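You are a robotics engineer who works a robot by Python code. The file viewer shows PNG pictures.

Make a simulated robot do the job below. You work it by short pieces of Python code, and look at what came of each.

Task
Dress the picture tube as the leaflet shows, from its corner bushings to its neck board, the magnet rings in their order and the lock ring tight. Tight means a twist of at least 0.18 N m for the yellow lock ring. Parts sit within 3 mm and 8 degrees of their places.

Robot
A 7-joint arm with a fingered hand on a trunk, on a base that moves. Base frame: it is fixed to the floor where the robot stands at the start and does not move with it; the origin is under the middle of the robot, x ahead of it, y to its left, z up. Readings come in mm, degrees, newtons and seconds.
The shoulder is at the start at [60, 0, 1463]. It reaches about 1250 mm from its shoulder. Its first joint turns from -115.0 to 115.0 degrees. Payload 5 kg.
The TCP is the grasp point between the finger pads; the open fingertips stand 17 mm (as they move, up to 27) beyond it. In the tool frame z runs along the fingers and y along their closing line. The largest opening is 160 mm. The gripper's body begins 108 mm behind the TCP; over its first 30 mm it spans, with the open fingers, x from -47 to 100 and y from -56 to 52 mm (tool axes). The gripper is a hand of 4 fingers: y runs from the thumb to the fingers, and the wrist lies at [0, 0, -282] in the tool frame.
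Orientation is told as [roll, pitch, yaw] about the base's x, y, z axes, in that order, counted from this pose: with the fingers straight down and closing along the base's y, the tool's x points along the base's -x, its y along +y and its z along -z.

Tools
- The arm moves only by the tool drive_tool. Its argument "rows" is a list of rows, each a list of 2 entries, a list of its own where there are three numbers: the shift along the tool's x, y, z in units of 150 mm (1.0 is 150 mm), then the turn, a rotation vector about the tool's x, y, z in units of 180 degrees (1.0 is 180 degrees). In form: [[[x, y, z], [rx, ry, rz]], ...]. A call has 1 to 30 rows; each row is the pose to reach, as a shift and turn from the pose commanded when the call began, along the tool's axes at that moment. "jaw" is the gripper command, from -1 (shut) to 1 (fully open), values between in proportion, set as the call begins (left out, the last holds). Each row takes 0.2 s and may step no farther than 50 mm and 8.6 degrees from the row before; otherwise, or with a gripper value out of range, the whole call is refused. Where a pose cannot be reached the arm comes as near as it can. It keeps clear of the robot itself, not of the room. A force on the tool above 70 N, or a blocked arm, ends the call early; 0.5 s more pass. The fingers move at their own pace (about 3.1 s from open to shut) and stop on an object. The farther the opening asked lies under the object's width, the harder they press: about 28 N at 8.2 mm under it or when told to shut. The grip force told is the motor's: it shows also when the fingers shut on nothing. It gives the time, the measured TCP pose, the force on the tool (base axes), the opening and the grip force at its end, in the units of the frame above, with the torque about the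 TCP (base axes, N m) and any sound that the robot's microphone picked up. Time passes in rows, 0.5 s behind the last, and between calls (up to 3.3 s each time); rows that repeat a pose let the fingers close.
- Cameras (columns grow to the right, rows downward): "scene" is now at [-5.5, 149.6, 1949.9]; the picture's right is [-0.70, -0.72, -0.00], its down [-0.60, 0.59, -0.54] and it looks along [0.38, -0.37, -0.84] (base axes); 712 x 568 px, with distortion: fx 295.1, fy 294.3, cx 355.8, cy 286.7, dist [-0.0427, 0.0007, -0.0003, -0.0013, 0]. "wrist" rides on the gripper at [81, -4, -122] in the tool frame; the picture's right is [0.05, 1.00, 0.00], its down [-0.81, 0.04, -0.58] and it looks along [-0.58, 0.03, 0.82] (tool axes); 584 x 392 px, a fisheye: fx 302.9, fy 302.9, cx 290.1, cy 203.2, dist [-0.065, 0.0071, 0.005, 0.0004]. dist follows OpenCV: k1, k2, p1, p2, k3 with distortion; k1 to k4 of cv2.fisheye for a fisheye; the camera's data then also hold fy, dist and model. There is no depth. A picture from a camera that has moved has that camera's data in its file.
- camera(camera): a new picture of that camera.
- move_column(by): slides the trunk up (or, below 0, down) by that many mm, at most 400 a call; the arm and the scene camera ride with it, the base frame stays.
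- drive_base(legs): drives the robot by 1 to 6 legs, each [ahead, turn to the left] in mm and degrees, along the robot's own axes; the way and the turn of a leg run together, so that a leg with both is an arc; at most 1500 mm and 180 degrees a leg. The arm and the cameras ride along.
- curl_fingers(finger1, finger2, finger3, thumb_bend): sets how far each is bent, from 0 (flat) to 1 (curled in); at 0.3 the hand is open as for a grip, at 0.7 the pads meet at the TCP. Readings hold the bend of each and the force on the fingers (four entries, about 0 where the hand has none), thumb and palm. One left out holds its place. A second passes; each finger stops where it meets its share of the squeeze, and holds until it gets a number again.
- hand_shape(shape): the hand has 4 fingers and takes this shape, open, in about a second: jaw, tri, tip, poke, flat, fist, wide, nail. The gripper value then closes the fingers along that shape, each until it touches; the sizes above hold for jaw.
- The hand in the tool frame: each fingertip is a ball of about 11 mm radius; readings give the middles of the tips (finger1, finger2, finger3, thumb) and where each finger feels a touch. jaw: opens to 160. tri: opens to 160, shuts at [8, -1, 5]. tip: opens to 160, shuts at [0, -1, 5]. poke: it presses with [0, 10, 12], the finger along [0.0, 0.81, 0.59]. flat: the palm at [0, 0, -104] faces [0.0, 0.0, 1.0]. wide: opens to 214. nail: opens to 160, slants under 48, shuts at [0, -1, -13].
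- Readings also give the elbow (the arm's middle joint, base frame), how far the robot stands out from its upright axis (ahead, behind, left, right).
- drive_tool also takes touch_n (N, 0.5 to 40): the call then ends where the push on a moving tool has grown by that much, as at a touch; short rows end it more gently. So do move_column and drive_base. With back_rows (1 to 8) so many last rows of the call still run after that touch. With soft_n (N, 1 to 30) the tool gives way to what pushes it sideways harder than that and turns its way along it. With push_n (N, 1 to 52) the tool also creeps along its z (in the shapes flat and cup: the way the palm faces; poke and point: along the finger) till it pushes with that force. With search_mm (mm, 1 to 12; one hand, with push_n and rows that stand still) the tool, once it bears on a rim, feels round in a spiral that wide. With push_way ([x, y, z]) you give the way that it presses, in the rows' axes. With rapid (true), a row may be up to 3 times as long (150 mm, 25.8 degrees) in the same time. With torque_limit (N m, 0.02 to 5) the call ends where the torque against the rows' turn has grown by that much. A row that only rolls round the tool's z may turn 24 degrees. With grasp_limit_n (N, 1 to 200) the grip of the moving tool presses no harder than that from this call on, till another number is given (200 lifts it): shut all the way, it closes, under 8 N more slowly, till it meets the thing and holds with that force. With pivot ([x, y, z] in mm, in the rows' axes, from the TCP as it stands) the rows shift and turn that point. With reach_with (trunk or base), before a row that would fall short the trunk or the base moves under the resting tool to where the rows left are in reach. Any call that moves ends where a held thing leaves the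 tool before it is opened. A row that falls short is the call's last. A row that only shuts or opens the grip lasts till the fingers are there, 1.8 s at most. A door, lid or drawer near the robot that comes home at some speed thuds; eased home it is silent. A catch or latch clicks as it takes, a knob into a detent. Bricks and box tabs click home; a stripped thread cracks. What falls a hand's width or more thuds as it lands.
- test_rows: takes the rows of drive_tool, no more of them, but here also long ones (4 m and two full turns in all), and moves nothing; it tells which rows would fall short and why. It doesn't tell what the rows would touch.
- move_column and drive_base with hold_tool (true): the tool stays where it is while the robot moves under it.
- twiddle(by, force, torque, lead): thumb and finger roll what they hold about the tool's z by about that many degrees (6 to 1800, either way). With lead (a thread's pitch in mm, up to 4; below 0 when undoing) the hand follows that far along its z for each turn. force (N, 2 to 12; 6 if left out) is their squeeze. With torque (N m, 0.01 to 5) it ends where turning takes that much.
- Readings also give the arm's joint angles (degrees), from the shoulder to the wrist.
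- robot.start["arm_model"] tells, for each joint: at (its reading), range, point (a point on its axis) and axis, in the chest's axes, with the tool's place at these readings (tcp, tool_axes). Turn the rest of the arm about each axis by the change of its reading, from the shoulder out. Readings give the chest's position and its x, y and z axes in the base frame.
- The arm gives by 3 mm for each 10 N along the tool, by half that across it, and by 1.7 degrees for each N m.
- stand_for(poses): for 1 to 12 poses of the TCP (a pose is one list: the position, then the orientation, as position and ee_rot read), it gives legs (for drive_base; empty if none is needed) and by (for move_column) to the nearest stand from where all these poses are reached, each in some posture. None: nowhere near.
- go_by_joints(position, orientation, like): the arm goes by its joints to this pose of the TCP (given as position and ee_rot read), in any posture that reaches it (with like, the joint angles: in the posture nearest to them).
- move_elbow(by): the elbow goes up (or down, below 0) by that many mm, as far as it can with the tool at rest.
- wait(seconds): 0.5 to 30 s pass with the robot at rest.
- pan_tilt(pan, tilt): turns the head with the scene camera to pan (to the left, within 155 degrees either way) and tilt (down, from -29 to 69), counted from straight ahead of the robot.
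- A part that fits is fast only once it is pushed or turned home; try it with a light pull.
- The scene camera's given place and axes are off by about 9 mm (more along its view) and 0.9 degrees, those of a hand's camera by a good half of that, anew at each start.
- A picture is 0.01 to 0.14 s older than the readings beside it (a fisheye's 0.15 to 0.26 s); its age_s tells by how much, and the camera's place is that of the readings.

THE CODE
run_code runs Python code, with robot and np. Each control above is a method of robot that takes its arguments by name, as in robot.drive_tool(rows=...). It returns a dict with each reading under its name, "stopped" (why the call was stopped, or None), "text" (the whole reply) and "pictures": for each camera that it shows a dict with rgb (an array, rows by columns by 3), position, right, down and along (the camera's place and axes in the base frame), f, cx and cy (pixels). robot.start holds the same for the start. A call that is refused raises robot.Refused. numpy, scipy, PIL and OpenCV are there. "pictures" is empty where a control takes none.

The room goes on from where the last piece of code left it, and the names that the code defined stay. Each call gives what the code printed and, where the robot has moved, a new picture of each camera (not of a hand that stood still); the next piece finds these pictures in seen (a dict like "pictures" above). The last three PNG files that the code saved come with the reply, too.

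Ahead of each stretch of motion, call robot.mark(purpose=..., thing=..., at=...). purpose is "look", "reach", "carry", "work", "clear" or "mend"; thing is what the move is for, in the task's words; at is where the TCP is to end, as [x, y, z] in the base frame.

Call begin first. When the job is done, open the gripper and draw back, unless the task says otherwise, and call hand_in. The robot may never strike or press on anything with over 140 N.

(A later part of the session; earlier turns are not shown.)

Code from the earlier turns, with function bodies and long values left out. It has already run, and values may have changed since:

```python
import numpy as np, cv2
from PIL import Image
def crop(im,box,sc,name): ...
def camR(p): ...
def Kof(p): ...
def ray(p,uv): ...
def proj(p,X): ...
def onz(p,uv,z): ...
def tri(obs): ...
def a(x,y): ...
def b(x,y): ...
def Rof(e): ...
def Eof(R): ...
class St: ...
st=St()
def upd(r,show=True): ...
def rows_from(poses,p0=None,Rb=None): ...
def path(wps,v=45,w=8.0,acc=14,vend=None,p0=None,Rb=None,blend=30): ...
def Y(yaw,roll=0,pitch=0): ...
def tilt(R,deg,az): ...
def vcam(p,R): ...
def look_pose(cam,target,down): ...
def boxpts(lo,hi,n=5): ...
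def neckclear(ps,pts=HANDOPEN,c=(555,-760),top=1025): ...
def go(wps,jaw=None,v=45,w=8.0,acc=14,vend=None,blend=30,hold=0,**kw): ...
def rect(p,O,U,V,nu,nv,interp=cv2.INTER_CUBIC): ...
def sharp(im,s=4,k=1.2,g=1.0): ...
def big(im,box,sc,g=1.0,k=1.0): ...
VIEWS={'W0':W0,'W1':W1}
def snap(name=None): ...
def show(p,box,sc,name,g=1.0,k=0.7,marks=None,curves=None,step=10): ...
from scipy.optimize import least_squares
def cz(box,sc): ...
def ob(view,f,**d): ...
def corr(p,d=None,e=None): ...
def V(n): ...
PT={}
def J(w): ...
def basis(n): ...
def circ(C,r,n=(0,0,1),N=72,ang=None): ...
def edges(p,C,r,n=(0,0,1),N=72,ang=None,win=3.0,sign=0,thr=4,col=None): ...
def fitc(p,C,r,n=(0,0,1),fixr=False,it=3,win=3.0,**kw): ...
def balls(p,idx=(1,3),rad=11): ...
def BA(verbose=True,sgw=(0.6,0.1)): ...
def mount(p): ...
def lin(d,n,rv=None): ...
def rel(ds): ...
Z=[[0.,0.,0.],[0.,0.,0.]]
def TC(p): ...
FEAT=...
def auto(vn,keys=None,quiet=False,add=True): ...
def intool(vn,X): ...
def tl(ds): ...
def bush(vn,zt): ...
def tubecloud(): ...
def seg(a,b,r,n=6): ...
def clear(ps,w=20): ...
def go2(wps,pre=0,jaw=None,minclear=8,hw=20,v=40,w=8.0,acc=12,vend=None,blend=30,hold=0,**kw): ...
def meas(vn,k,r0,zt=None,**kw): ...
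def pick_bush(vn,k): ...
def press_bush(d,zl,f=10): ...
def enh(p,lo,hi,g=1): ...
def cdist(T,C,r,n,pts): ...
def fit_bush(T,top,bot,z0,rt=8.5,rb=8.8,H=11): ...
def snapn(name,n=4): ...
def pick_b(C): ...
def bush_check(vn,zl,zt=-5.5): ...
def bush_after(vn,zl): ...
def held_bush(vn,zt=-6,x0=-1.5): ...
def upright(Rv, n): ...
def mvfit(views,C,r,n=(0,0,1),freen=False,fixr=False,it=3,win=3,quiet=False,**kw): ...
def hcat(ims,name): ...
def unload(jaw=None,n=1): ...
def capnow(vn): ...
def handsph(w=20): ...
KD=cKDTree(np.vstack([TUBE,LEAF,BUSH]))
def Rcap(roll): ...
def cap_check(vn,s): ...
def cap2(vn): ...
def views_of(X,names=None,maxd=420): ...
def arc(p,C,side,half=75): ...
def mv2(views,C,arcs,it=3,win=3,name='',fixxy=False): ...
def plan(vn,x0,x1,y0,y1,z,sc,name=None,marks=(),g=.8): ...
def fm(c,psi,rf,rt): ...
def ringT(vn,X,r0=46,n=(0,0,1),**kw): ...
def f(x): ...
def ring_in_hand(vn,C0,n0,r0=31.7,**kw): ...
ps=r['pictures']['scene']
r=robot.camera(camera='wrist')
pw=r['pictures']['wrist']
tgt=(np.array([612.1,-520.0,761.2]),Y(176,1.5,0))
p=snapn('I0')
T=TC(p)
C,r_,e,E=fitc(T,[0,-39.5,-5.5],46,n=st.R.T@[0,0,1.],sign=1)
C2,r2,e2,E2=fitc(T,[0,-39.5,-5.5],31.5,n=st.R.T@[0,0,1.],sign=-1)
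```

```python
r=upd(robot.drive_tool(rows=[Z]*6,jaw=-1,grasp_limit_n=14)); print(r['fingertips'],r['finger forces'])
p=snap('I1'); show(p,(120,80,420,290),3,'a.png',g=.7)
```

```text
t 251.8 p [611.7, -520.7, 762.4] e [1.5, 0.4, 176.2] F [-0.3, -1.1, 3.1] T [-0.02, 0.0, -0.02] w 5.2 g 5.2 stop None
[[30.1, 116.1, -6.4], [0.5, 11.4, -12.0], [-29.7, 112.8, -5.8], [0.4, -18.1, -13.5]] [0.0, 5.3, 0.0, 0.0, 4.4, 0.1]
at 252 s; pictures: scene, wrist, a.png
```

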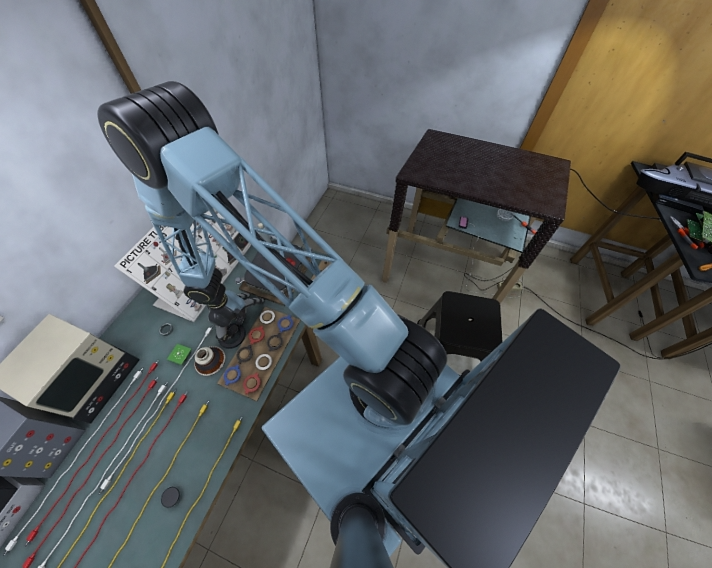

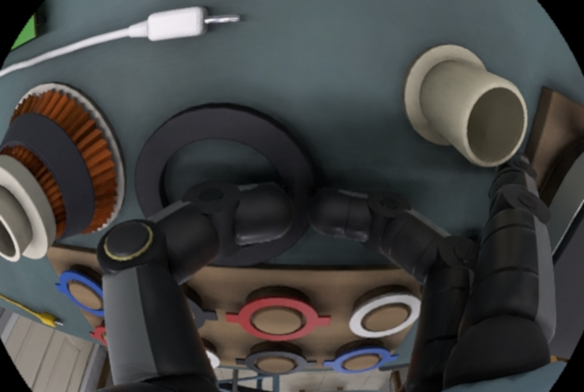

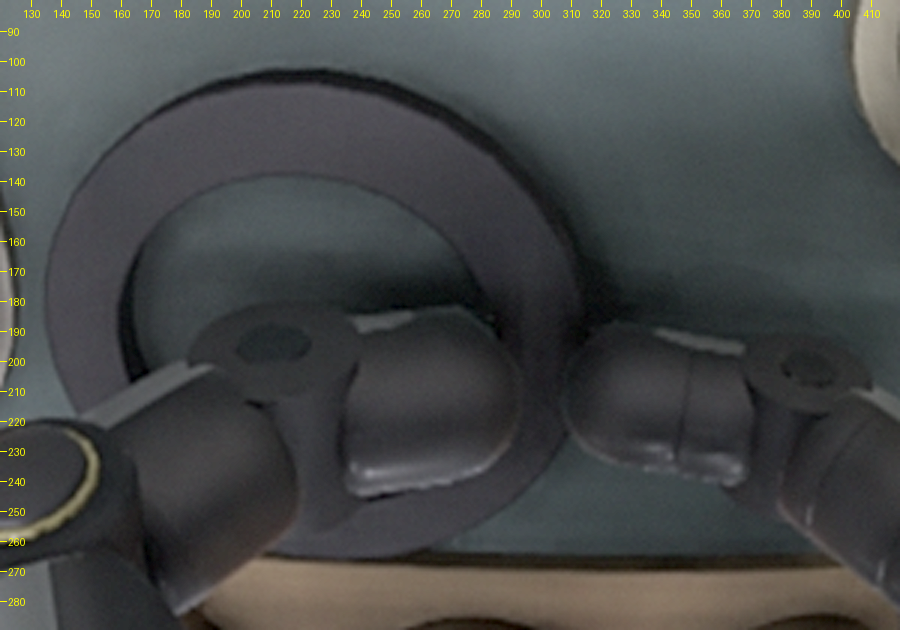

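```python
robot.mark(purpose='carry',thing='rubber ring',at=[612,-520,778])
r=upd(robot.drive_tool(rows=rel([[0,0,z] for z in (1.5,3.5,6,9,12,15,16)]))); print(r['fingertips'],r['finger forces'])
p=snapn('I2'); T=TC(p)
show(p,(100,60,420,300),3,'a.png',g=.7)
```

```text
t 253.7 p [611.2, -521.7, 776.4] e [1.5, 0.4, 176.2] F [0.7, -0.2, 0.2] T [-0.01, 0.0, 0.04] w 2.6 g 6.6 stop None
[[30.1, 101.6, 1.8], [0.1, 9.9, -11.8], [-30.0, 97.0, 3.5], [-0.2, -18.4, -12.3]] [0.0, 6.0, 0.0, 0.0, 6.7, 0.0]
at 254 s; pictures: scene, wrist, a.png
```

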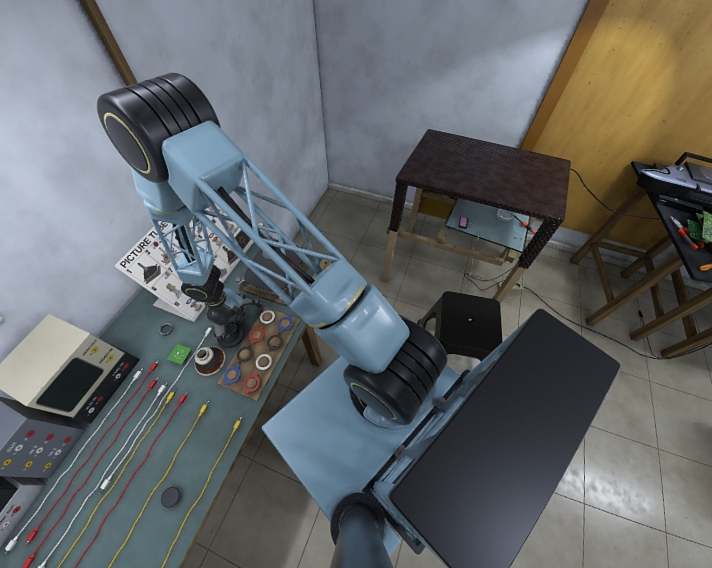

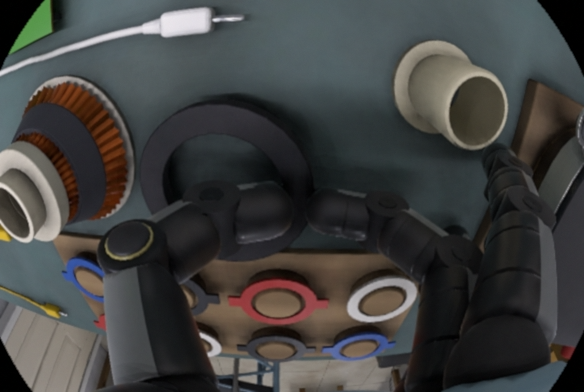

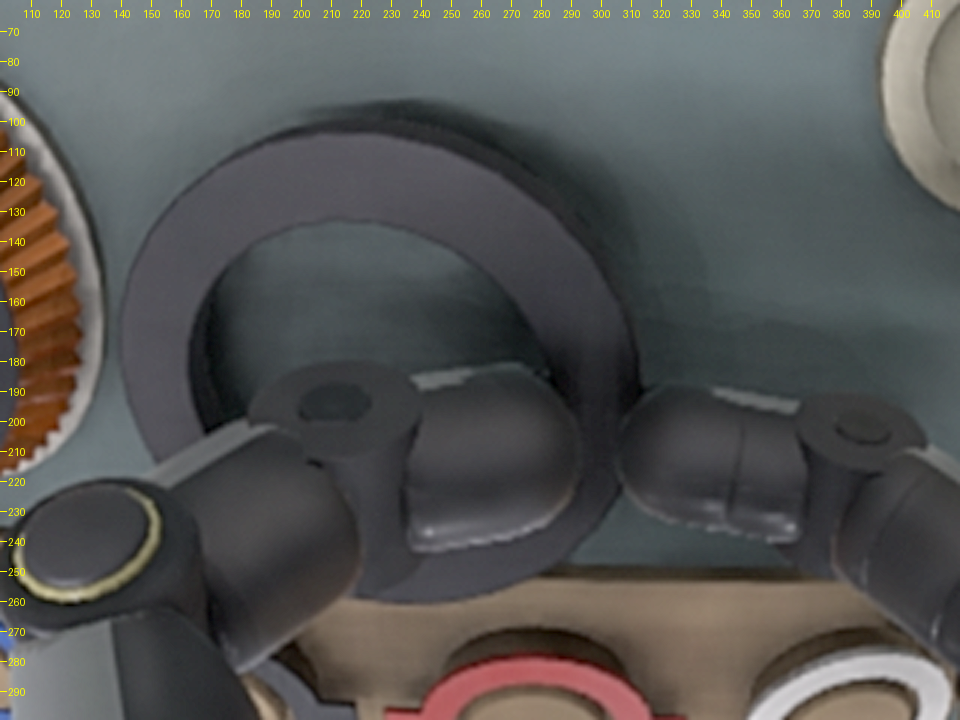

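```python
p=snapn('I3')
for vn in ('I2','I3'):
    T,C,n=ring_in_hand(vn,[3,-41,-1],[0,0.1,1])
show(VIEWS['I3'],(100,60,420,300),4,'a.png',g=.6,curves=[proj(T,circ(C,31.7,n)),proj(T,circ(C,46,n))])
print(np.abs(VIEWS['I2']['rgb'].astype(float)-VIEWS['I3']['rgb'])[90:260,130:320].max())
```

```text
I2 [ -1.9 -41.9   3.2] [-0.046, 0.063, 1.0]
I3 [ -2.1 -41.9   3.6] [-0.05, 0.07, 1.0]
8.0
at 254 s; pictures: a.png
```

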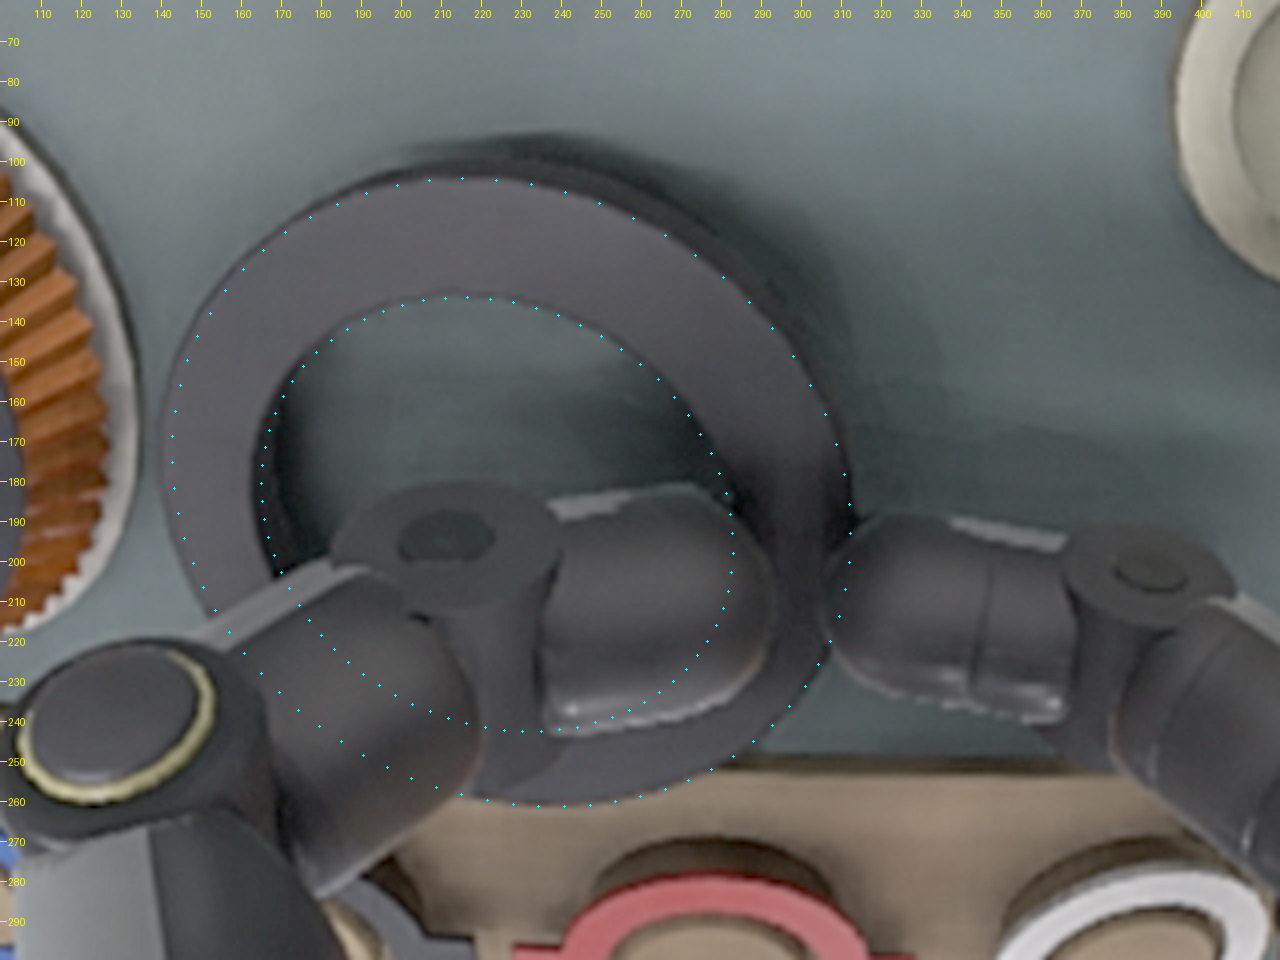

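```python
def ringfit(vn,C,n,arcs,it=4,win=4,prior=None):
    "arcs: (r,dz,ang,kw); in tool frame"
    T=TC(VIEWS[vn]); C=np.array(C,float); n=np.array(n,float)
    for k in range(it):
        Es=[edges(T,C+dz*n/np.linalg.norm(n),r,n,ang=a,N=30,win=win if k<2 else 2,**kw) for r,dz,a,kw in arcs]
        def f(x):
            nn=np.array([x[3],x[4],1]); nn/=np.linalg.norm(nn)
            return np.concatenate([cdist(T,x[:3]+dz*nn,r,nn,E) for (r,dz,a,kw),E in zip(arcs,Es) if len(E)])
        so=least_squares(f,np.r_[C,n[:2]/n[2]],loss='cauchy',f_scale=.5); x=so.x; C=x[:3]; n=np.array([x[3],x[4],1])
    print(vn,C,n.round(3).tolist(),np.median(abs(so.fun)).round(2),[len(E) for E in Es]); return T,C,n,Es
print(basis([0,0,1]))
T=TC(VIEWS['I3'])
for a in range(0,360,30): print(a,proj(T,circ(C,46,n,N=2,ang=(a,a+1)))[0].round())
```

```text
(array([1., 0., 0.]), array([0., 1., 0.]), array([0., 0., 1.]))
0 [215. 104.]
30 [266. 118.]
60 [302. 156.]
90 [312. 200.]
120 [297. 236.]
150 [266. 257.]
180 [228. 261.]
210 [191. 248.]
240 [161. 223.]
270 [144. 188.]
300 [147. 150.]
330 [171. 118.]
at 254 s; pictures: none, as the robot has not moved
```

```python
arcs=[(46,0,(255,340),dict(sign=1,thr=2)),(46,0,(-5,45),dict(sign=-1,thr=1.5)),(46,0,(130,185),dict(sign=1,thr=2)),(31.7,0,(-25,45),dict(sign=-1,thr=1.5)),(31.7,0,(255,310),dict(sign=1,thr=1.5))]
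for vn,C0 in (('I0',[0,-39,-5.5]),('I1',[0,-42,-5]),('I2',[0,-42,1]),('I3',[0,-42,1])):
    T,C,n,Es=ringfit(vn,C0,[0,0.0,1],arcs)
show(VIEWS['I3'],(100,60,420,300),4,'a.png',g=.6,curves=[proj(T,circ(C,31.7,n)),proj(T,circ(C,46,n))])
P=circ(C,46,n); Pw=st.p+P@st.R.T; print('top rim z range',Pw[:,2].min(),Pw[:,2].max())
```

```text
I0 [ -1.3 -39.6  -4.7] [-0.024, -0.03, 1.0] 0.23 [27, 30, 19, 30, 24]
I1 [ -0.5 -40.9  -4.5] [-0.006, -0.023, 1.0] 0.23 [29, 30, 17, 30, 28]
I2 [ -0.3 -41.7   0.1] [-0.011, 0.051, 1.0] 0.11 [26, 30, 25, 26, 30]
I3 [ -0.3 -41.7   0. ] [-0.01, 0.051, 1.0] 0.11 [27, 30, 25, 26, 30]
top rim z range 771.7717474627352 778.8227858936341
at 254 s; pictures: a.png
```

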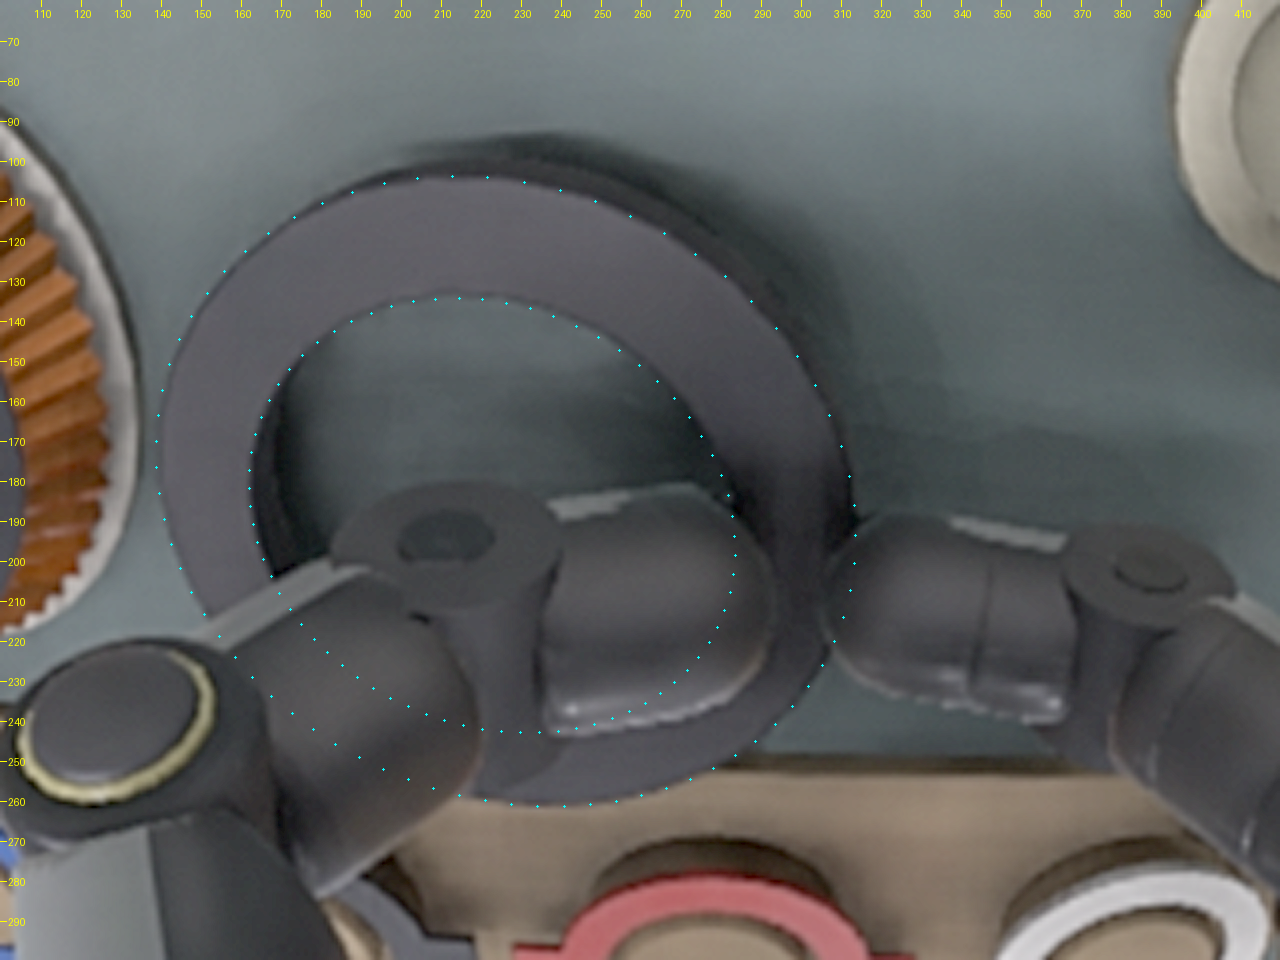

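```python
def clear2(ps,H):
    best=(1e9,)
    for i,(p,R) in enumerate(ps):
        d=KD.query(p+H[:,:3]@R.T)[0]-H[:,3]; j=d.argmin()
        if d[j]<best[0]: best=(round(d[j],1),i,H[j].round().tolist())
    return best
def tipsph(w):
    yt=-w/2-13; yf=w/2+11
    return np.vstack([seg([0,yf,6],[0,min(yf+14,92),-28],11),seg([0,min(yf+14,92),-28],[0,min(yf+18,90),-60],12),seg([0,min(yf+18,90),-60],[0,45,-110],13),
      seg([0,yt,4],[0,max(yt-15,-92),-28],13),seg([0,max(yt-15,-92),-28],[0,max(yt-22,-90),-62],15),seg([0,max(yt-22,-90),-62],[0,-45,-115],16),
      *[seg([x,y,z],[x,45,-110],11.5) for x in(-30,30) for y,z in((95,5),(123,-13))],seg([60,-4,-130],[85,-4,-128],22,3),seg([0,0,-160],[0,0,-280],55,4)])
RINGS=np.c_[circ([0,-41.7,3],43,N=24),np.full(24,4.)]
for yc in (-815,-825,-835):
  for psi in (125,130,135):
    xc=408.1+(yc+820.2)*0.083-2
    print(yc,psi,clear2([(np.array([xc,yc,z]),Y(psi)) for z in (780,800,830,860)],tipsph(110)))
wps=[(np.array([590,-518,806.]),Y(174,3)),(np.array([500,-520,806.]),Y(160,3)),(np.array([410,-570,802.]),Y(138,3)),(np.array([390,-690,795.]),Y(130,2)),(np.array([378,-830,790.]),Y(130,1)),(np.array([373,-857,786.]),Y(130,0))]
ps=path(wps,v=30,acc=7,blend=30); print(len(ps),clear2(ps,handsph(5)),clear2(ps,RINGS))
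for p_,R_ in ps[:8]: 
    print(p_.round(), np.min(np.linalg.norm((p_+handsph(5)[:,:3]@R_.T)[:,:2]-PT['holder'][:2],axis=1)+100*((p_+handsph(5)[:,:3]@R_.T)[:,2]>815)).round(), np.linalg.norm((p_+R_@[0,-41.7,0])[:2]-PT['yoke'][:2]).round())
print(robot.test_rows(rows=rows_from(ps))['text'][:400])
```

```text
-815 125 (np.float64(-2.9), 0, [0.0, -86.0, -42.0, 15.0])
-815 130 (np.float64(2.6), 0, [0.0, -86.0, -42.0, 15.0])
-815 135 (np.float64(7.6), 0, [0.0, -86.0, -42.0, 15.0])
-825 125 (np.float64(-2.7), 0, [0.0, -86.0, -42.0, 15.0])
-825 130 (np.float64(2.5), 0, [0.0, -86.0, -42.0, 15.0])
-825 135 (np.float64(7.6), 0, [0.0, -86.0, -42.0, 15.0])
-835 125 (np.float64(-2.4), 0, [0.0, -86.0, -42.0, 15.0])
-835 130 (np.float64(2.3), 0, [0.0, -86.0, -42.0, 15.0])
-835 135 (np.float64(7.7), 0, [0.0, -86.0, -42.0, 15.0])
22 (np.float64(-6.9), 5, [30.0, 123.0, -13.0, 12.0]) (np.float64(20.5), 12, [37.0, -63.0, 3.0, 4.0])
[ 607. -521.  782.] 39.0 106.0
[ 600. -520.  792.] 47.0 107.0
[ 584. -519.  800.] 69.0 112.0
[ 560. -519.  806.] 97.0 124.0
[ 532. -519.  806.] 133.0 141.0
[ 504. -523.  806.] 168.0 162.0
[ 478. -532.  805.] 205.0 186.0
[ 453. -546.  804.] 234.0 212.0
every row is in reach
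fingertips at the last pose, as now bent (base frame): [[312.0, -943.0, 785.0], [363.0, -861.0, 798.0], [277.0, -893.0, 784.0], [385.0, -843.0, 800.0]]
at 254 s; pictures: scene, wrist
```

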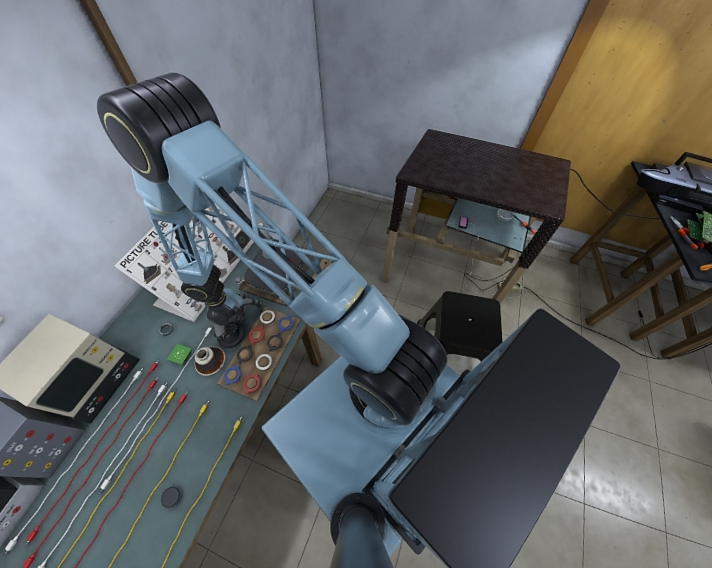

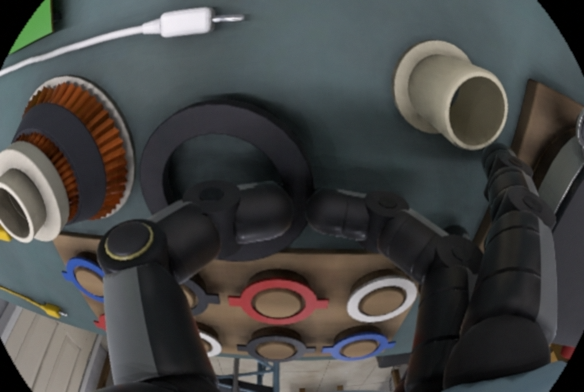

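```python
wps=[(np.array([595,-508,806.]),Y(174,3)),(np.array([500,-500,806.]),Y(162,3)),(np.array([410,-555,802.]),Y(138,3)),(np.array([390,-690,795.]),Y(131,2)),(np.array([380,-810,791.]),Y(131,1)),(np.array([372,-853,787.]),Y(131,0))]
ps=path(wps,v=30,acc=7,blend=30); print(len(ps),clear2(ps,handsph(5)),clear2(ps,RINGS))
assert clear2(ps,handsph(5))[0]>5
robot.mark(purpose='carry',thing='rubber ring',at=[372,-853,776])
r=upd(robot.drive_tool(rows=rows_from(ps))); print(r['fingertips'],r['finger forces'],r['joint angles'])
p=snapn('I4')
T,C,n,Es=ringfit('I4',[0,-42,0],[0,0.05,1],[(a,b,c,dict(thr=2)) for a,b,c,d in arcs])
show(p,(60,0,520,392),2.5,'a.png',g=.7,curves=[proj(T,circ(C,31.7,n)),proj(T,circ(C,46,n))])
```

```text
22 (np.float64(4.6), 5, [30.0, 123.0, -13.0, 12.0]) (np.float64(21.0), 13, [30.0, -72.0, 3.0, 4.0])
Traceback (most recent call last):
  File "code121", line 3, in <module>
    assert clear2(ps,handsph(5))[0]>5
           ^^^^^^^^^^^^^^^^^^^^^^^^^^
AssertionError
at 254 s; pictures: none, as the robot has not moved
```

```python
def hand_now():
    t=np.array(st.r['fingertips']); w=st.r['grip_width']; H=handsph(w)
    H=H[~((abs(abs(H[:,0])-30)<.1)&(abs(H[:,3]-11.5)<.1))]
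    return np.vstack([H,seg(t[0],[30,t[0][1]-12,-50],11.5),seg([30,t[0][1]-12,-50],[30,45,-110],12),seg(t[2],[-30,t[2][1]-12,-50],11.5),seg([-30,t[2][1]-12,-50],[-30,45,-110],12)])
print(clear2(ps,hand_now())); assert clear2(ps,hand_now())[0]>10
robot.mark(purpose='carry',thing='rubber ring',at=[372,-853,776])
r=upd(robot.drive_tool(rows=rows_from(ps))); print(r['fingertips'],r['finger forces'],r['joint angles'])
p=snapn('I4')
T,C,n,Es=ringfit('I4',[0,-42,0],[0,0.05,1],[(a,b,c,dict(thr=2)) for a,b,c,d in arcs])
show(p,(60,0,520,392),2.5,'a.png',g=.7,curves=[proj(T,circ(C,31.7,n)),proj(T,circ(C,46,n))])
```

```text
(np.float64(20.7), 6, [30.0, 102.0, 2.0, 12.0])
t 258.4 p [372.1, -849.2, 788.4] e [0.2, -0.1, 130.5] F [-0.3, 0.7, 0.5] T [-0.02, 0.0, 0.04] w 1.7 g 14.1 stop None
[[30.7, 94.2, 3.6], [0.1, 9.9, -11.8], [-30.2, 94.8, 4.4], [-0.2, -18.4, -12.3]] [0.0, 11.7, 0.0, 0.1, 11.6, 0.0] [35.4, 49.7, 9.4, 116.1, -27.3, 16.4, 106.7]
I4 [ -0.4 -42.    1.2] [-0.014, 0.044, 1.0] 0.16 [30, 30, 27, 20, 30]
at 258 s; pictures: scene, wrist, a.png
```

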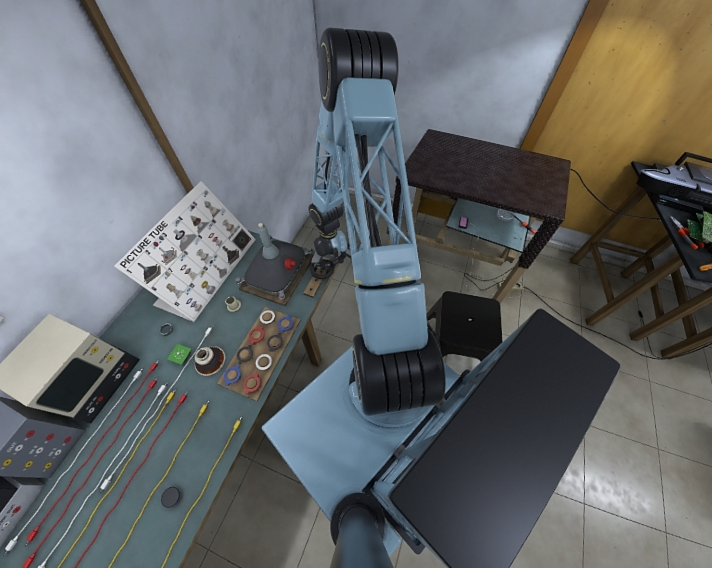

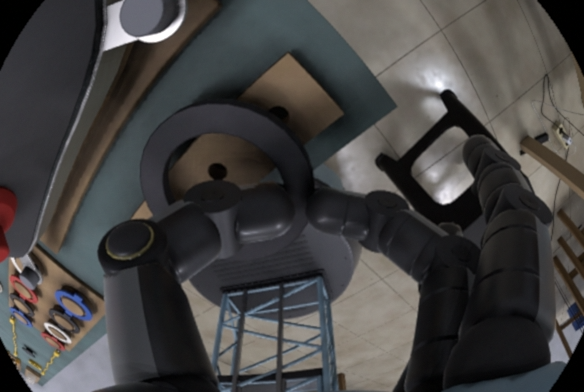

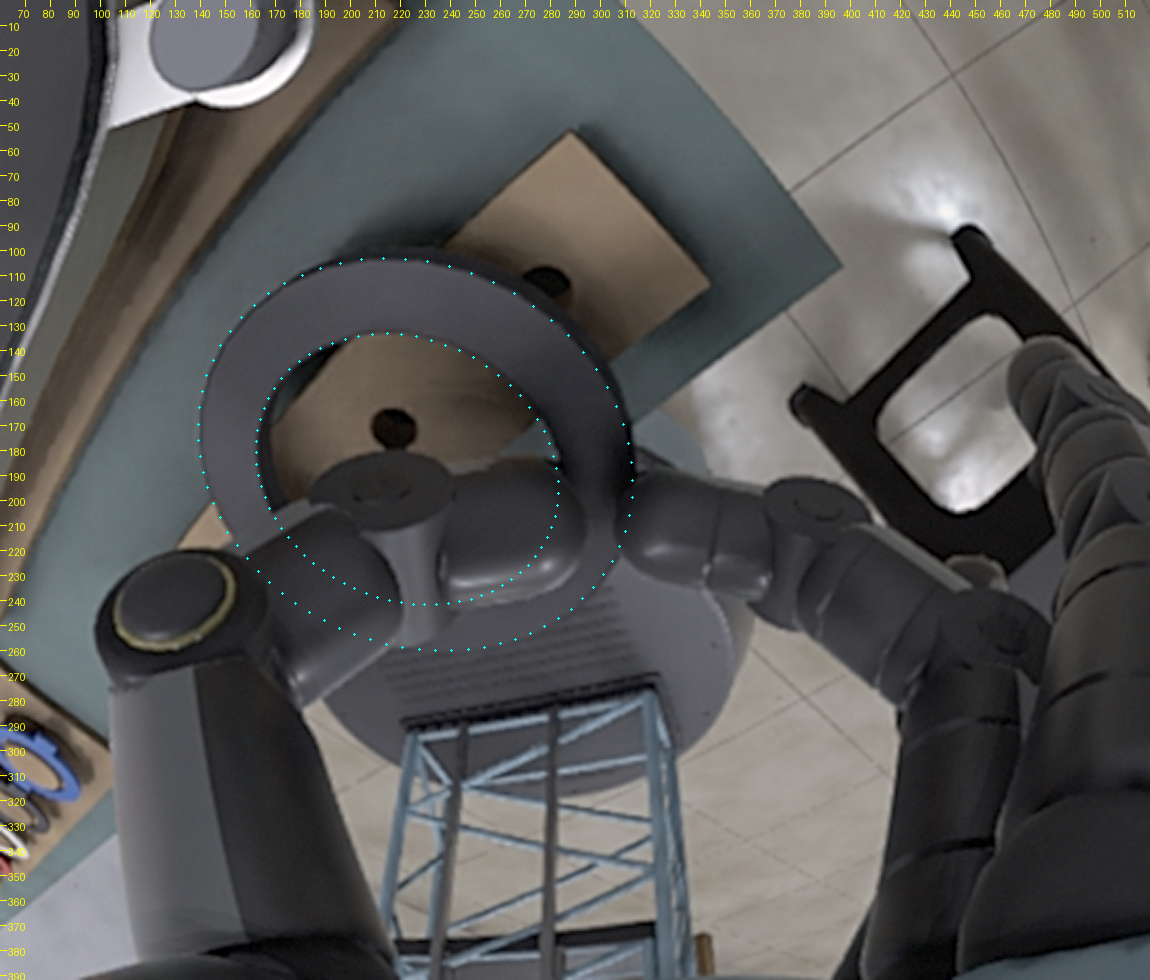

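```python
p=V('I4')
for uv in [(217.5,170.7),(278,114),(288,51.5),(343.5,113.5),(395,106),(145,205)]:
    print(uv,onz(p,uv,771.5 if uv!=(395,106) else 761).round(1))
print('ring',st.p+st.R@C)
plan('I4',340,520,-930,-730,771.5,5,'a.png',marks=[(PT[k][0],PT[k][1],5.3) for k in ('h2','h3','h4')])
```

```text
(217.5, 170.7) [ 408.6 -822.6  771.5]
(278, 114) [ 405.3 -868.1  771.5]
(288, 51.5) [ 422.9 -894.3  771.5]
(343.5, 113.5) [ 382.6 -890.2  771.5]
(395, 106) [ 362.6 -912.6  761. ]
(145, 205) [ 431.1 -770.6  771.5]
ring [ 403.8 -821.7  787. ]
at 258 s; pictures: a.png
```

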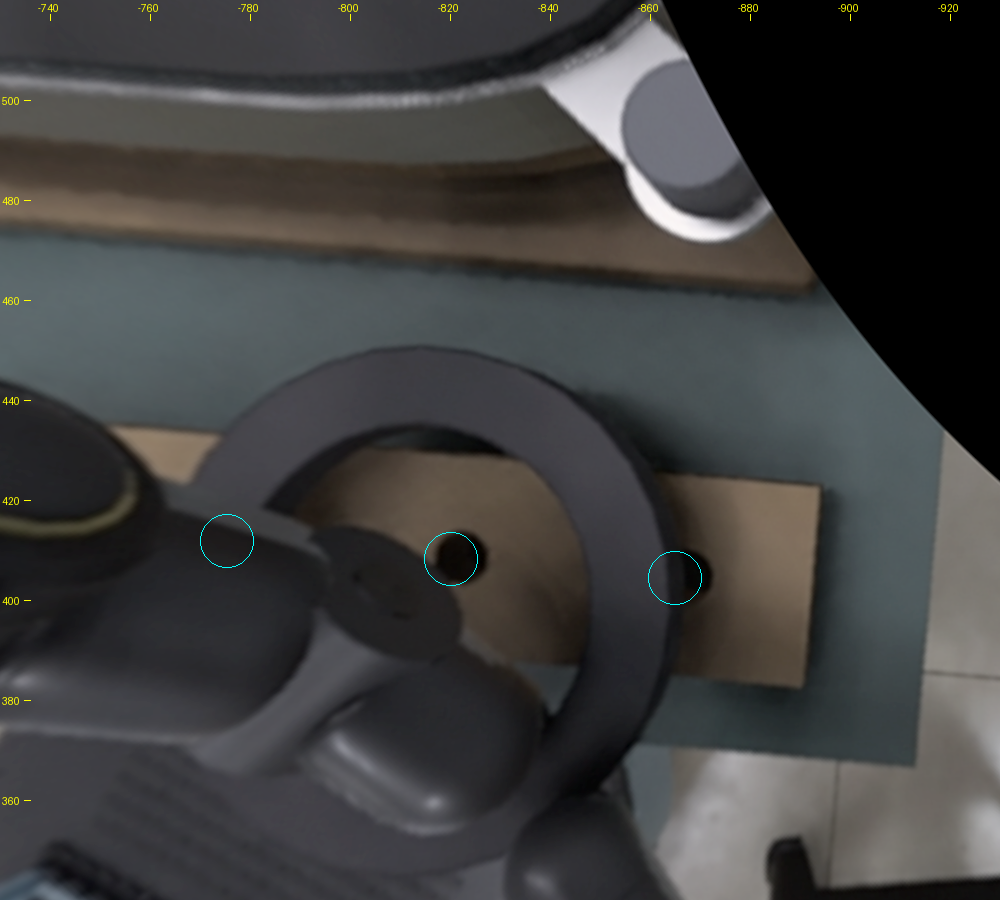

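```python
ps=path([(st.p+[-1,-1.5,-10.5],Y(130.5,-2,0))],v=4,acc=3,vend=1.5)
r=upd(robot.drive_tool(rows=rows_from(ps),touch_n=2.0)); print(r['fingertips'],r['finger forces'])
p=snapn('I5'); T,C,n,Es=ringfit('I5',[0,-42,0],[0,0.05,1],[(a,b,c,dict(thr=2)) for a,b,c,d in arcs]); print(st.p+st.R@C,st.R@n)
```

```text
t 259.9 p [369.2, -851.3, 777.4] e [-2.2, 0.2, 130.5] F [-0.5, 0.8, -1.0] T [-0.01, 0.05, -0.07] w 1.7 g 13.9 stop None
[[30.7, 94.2, 3.6], [0.1, 9.9, -11.8], [-30.2, 94.8, 4.4], [-0.2, -18.4, -12.3]] [0.0, 11.7, 0.0, 0.0, 11.6, 0.1]
I5 [ -0.2 -41.8   1. ] [-0.011, 0.044, 1.0] 0.15 [30, 30, 26, 20, 30]
[ 400.9 -823.9  778. ] [-0.  0. -1.]
at 260 s; pictures: scene, wrist
```

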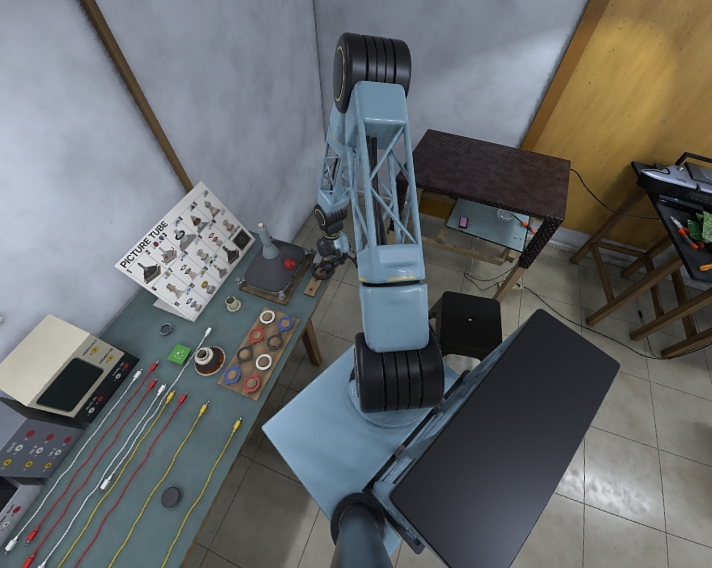

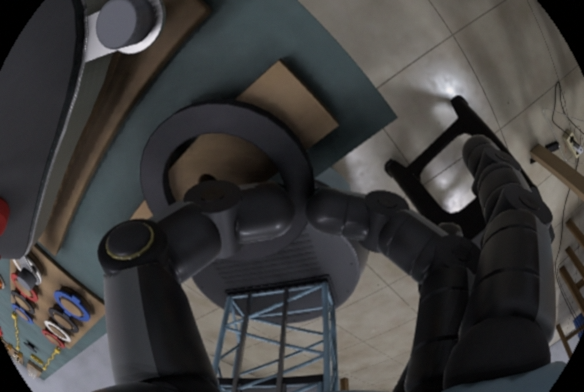

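```python
robot.mark(purpose='reach',thing='rubber ring',at=[401,-824,780])
r=upd(robot.drive_tool(rows=[Z]*3+rel([[0,0,3],[0,0,9]]),jaw=J(20))); print(r['fingertips'])
ps=path([(st.p+[3,2,20],Y(131,0,0)),(np.array([400,-825,804.]),Y(131,0,0))],v=8,acc=8,blend=8)
r=upd(robot.drive_tool(rows=rows_from(ps+[ps[-1]]*1),jaw=J(104))); print(len(ps),r['fingertips'])
p=snapn('I6'); Cw=np.array([400.9,-823.9,778.5])
T,C,n,Es=ringfit('I6',st.R.T@(Cw-st.p),[0,0,1],[(46,0,(0,360),dict(thr=2)),(31.7,0,(-60,60),dict(thr=2))]); print(st.p+st.R@C,st.R@n)
show(p,(60,0,520,392),2.5,'a.png',g=.7,curves=[proj(T,circ(C,31.7,n)),proj(T,circ(C,46,n))])
```

```text
t 262.2 p [367.7, -851.8, 786.1] e [-2.2, 0.2, 130.5] F [0.6, 0.0, 0.1] T [0.0, 0.01, -0.01] w 20.1 g 0.0 stop None
[[29.1, 125.1, -15.2], [0.2, 21.5, -12.1], [-29.5, 125.6, -14.3], [-0.2, -22.3, -14.2]]
t 264.3 p [400.9, -825.7, 803.2] e [0.2, -0.4, 131.1] F [-0.2, 0.2, -0.7] T [0.03, 0.01, -0.03] w 101.0 g 0.1 stop None
8 [[29.1, 125.1, -15.2], [-0.8, 61.5, 6.6], [-29.5, 125.6, -14.3], [0.5, -64.5, 3.7]]
I6 [-1.1  0.5 27.1] [0.004, -0.012, 1.0] 0.27 [30, 28]
[ 399.6 -825.1  776.1] [ 0.  0. -1.]
at 264 s; pictures: scene, wrist, a.png
```

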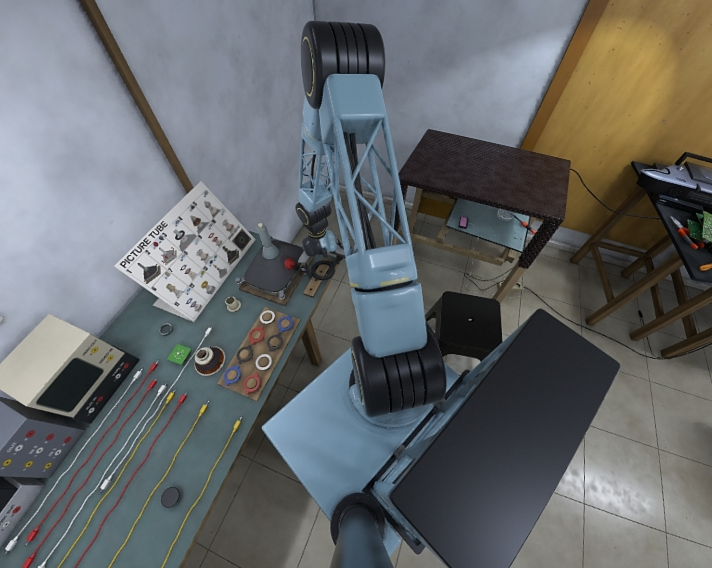

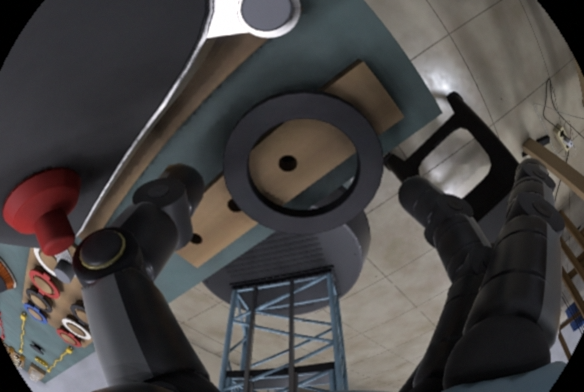

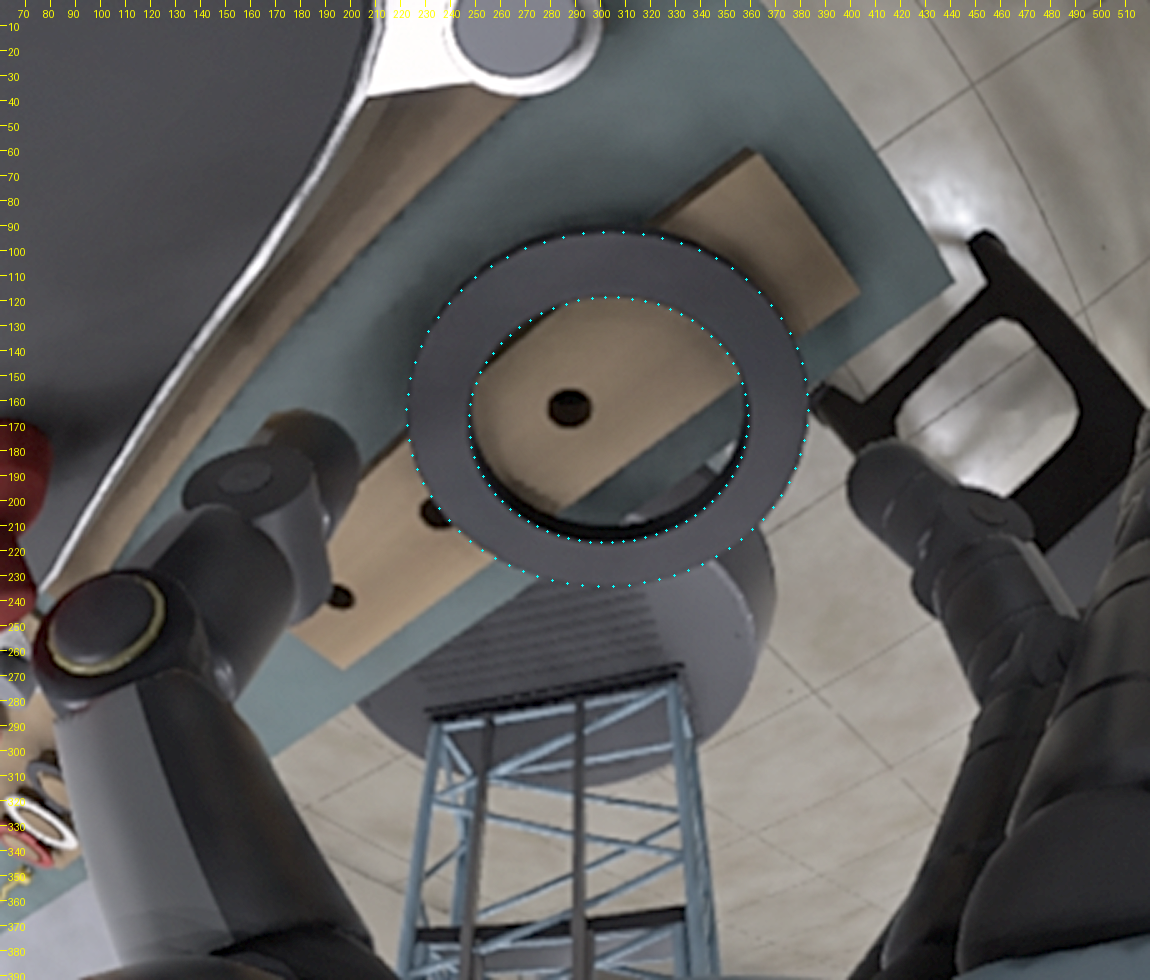

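```python
tp=st.p+st.R@np.array([-0.3,1.0,0]); tp[2]=779.7
ps=path([(tp,Y(131,0,0))],v=8,acc=6,vend=2); print(clear2(ps,tipsph(101)))
r=upd(robot.drive_tool(rows=rows_from(ps),touch_n=3)); print(r['fingertips'],r['finger forces'])
p=snapn('I7')
T,C,n,Es=ringfit('I7',st.R.T@(Cw-st.p),[0,0,1],[(46,0,(-70,70),dict(thr=2,sign=0)),(46,0,(120,240),dict(thr=2)),(31.7,0,(-60,60),dict(thr=2))]); print(st.p+st.R@C,st.R@n)
show(p,(120,60,480,320),3,'a.png',g=.7,curves=[proj(T,circ(C,31.7,n)),proj(T,circ(C,46,n))])
```

```text
(np.float64(11.9), 3, [0.0, -81.0, -42.0, 15.0])
t 265.7 p [399.5, -825.4, 781.6] e [-0.1, 0.2, 131.1] F [0.2, -0.5, 0.1] T [-0.01, 0.0, 0.02] w 101.0 g 0.0 stop None
[[29.1, 125.1, -15.2], [-0.8, 61.5, 6.6], [-29.5, 125.6, -14.3], [0.5, -64.5, 3.7]] [0.1, 0.1, 0.1, 0.1, 0.0, 0.1]
I7 [-1.3 -0.1  5.4] [-0.01, -0.0, 1.0] 0.27 [30, 29, 28]
[ 398.7 -824.4  776.2] [-0.  0. -1.]
at 266 s; pictures: scene, wrist, a.png
```

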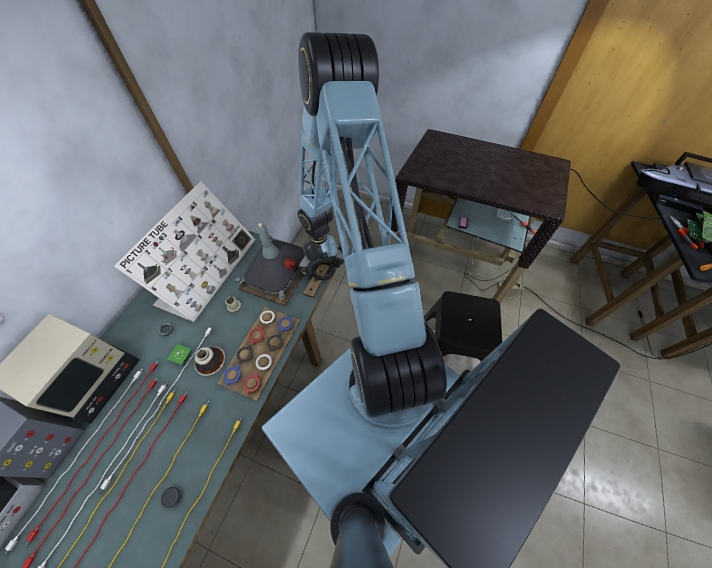

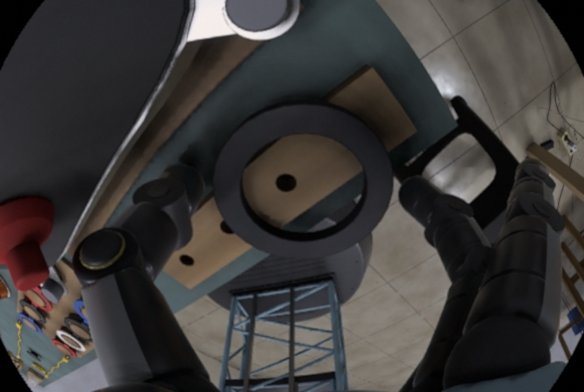

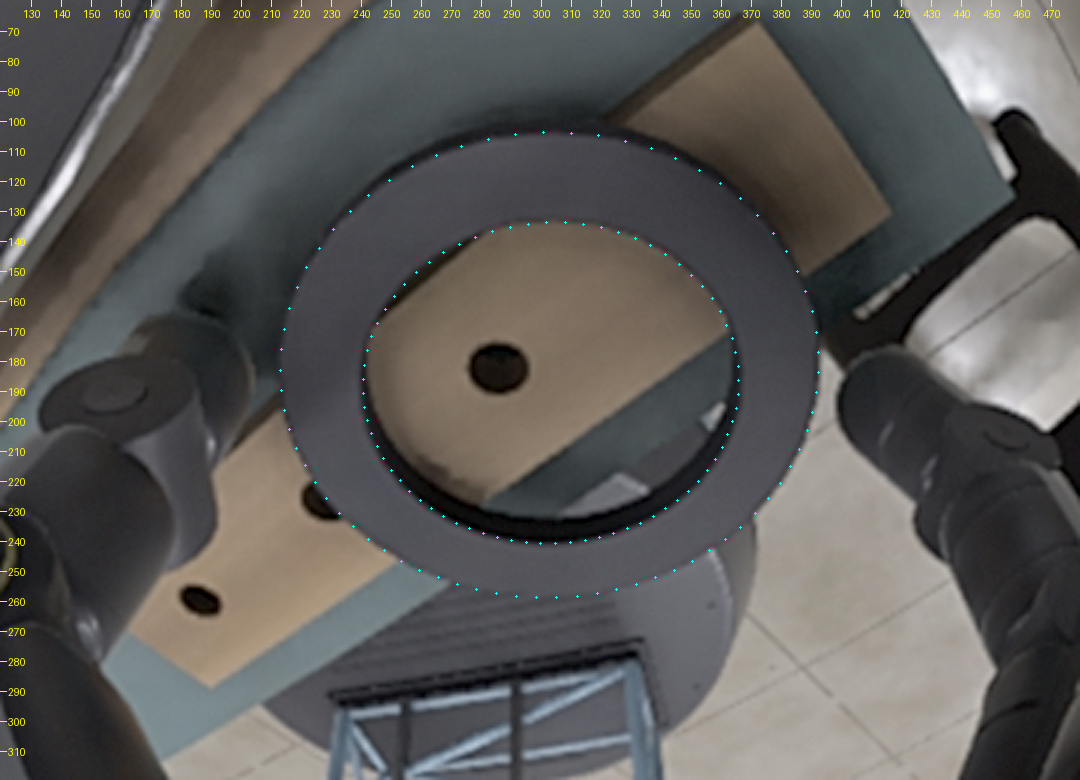

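```python
r=upd(robot.drive_tool(rows=tl([[-0.3,0,2.4]])))
r=upd(robot.drive_tool(rows=[Z]*6,jaw=-1,grasp_limit_n=10)); print(r['fingertips'],r['finger forces'])
robot.mark(purpose='carry',thing='rubber ring',at=[572,-774,925])
r=upd(robot.drive_tool(rows=rel([[0,0,2],[-1,-0.5,6],[-2,-1,12]]))); print(r['fingertips'],r['finger forces'])
p=snapn('I8')
T,C,n,Es=ringfit('I8',[0,0,2.5],[0,0,1],[(46,0,(-70,70),dict(thr=2,sign=0)),(46,0,(120,240),dict(thr=2)),(31.7,0,(-60,60),dict(thr=2))]); print(st.p+st.R@C,st.R@n)
show(p,(120,60,480,320),3,'a.png',g=.7,curves=[proj(T,circ(C,31.7,n)),proj(T,circ(C,46,n))])
```

```text
t 266.3 p [400.0, -824.6, 777.8] e [-0.1, 0.2, 131.1] F [0.1, 0.2, -0.2] T [0.0, -0.02, 0.01] w 101.0 g 0.2 stop None
t 269.0 p [400.1, -824.6, 777.9] e [-0.1, 0.2, 131.2] F [0.3, 0.1, -1.1] T [-0.04, 0.04, 0.01] w 82.9 g 10.4 stop None
[[30.5, 97.7, 3.0], [-0.2, 51.3, 4.9], [-29.4, 97.6, 3.7], [-0.2, -56.0, 4.8]] [0.1, 10.1, 0.1, 0.0, 10.0, 0.0]
t 270.0 p [397.5, -824.8, 789.5] e [-0.1, 0.3, 131.2] F [0.2, -0.3, -0.4] T [0.01, 0.0, 0.0] w 97.4 g 9.8 stop None
[[30.1, 94.9, 4.4], [-0.2, 51.3, 4.9], [-30.4, 95.0, 4.3], [-0.2, -56.0, 4.8]] [0.0, 9.4, 0.0, 0.0, 9.4, 0.1]
I8 [-0.3 -0.7  0.1] [-0.012, -0.015, 1.0] 0.35 [28, 27, 30]
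[ 397.9 -824.1  789.4] [ 0.  0. -1.]
at 270 s; pictures: scene, wrist, a.png
```

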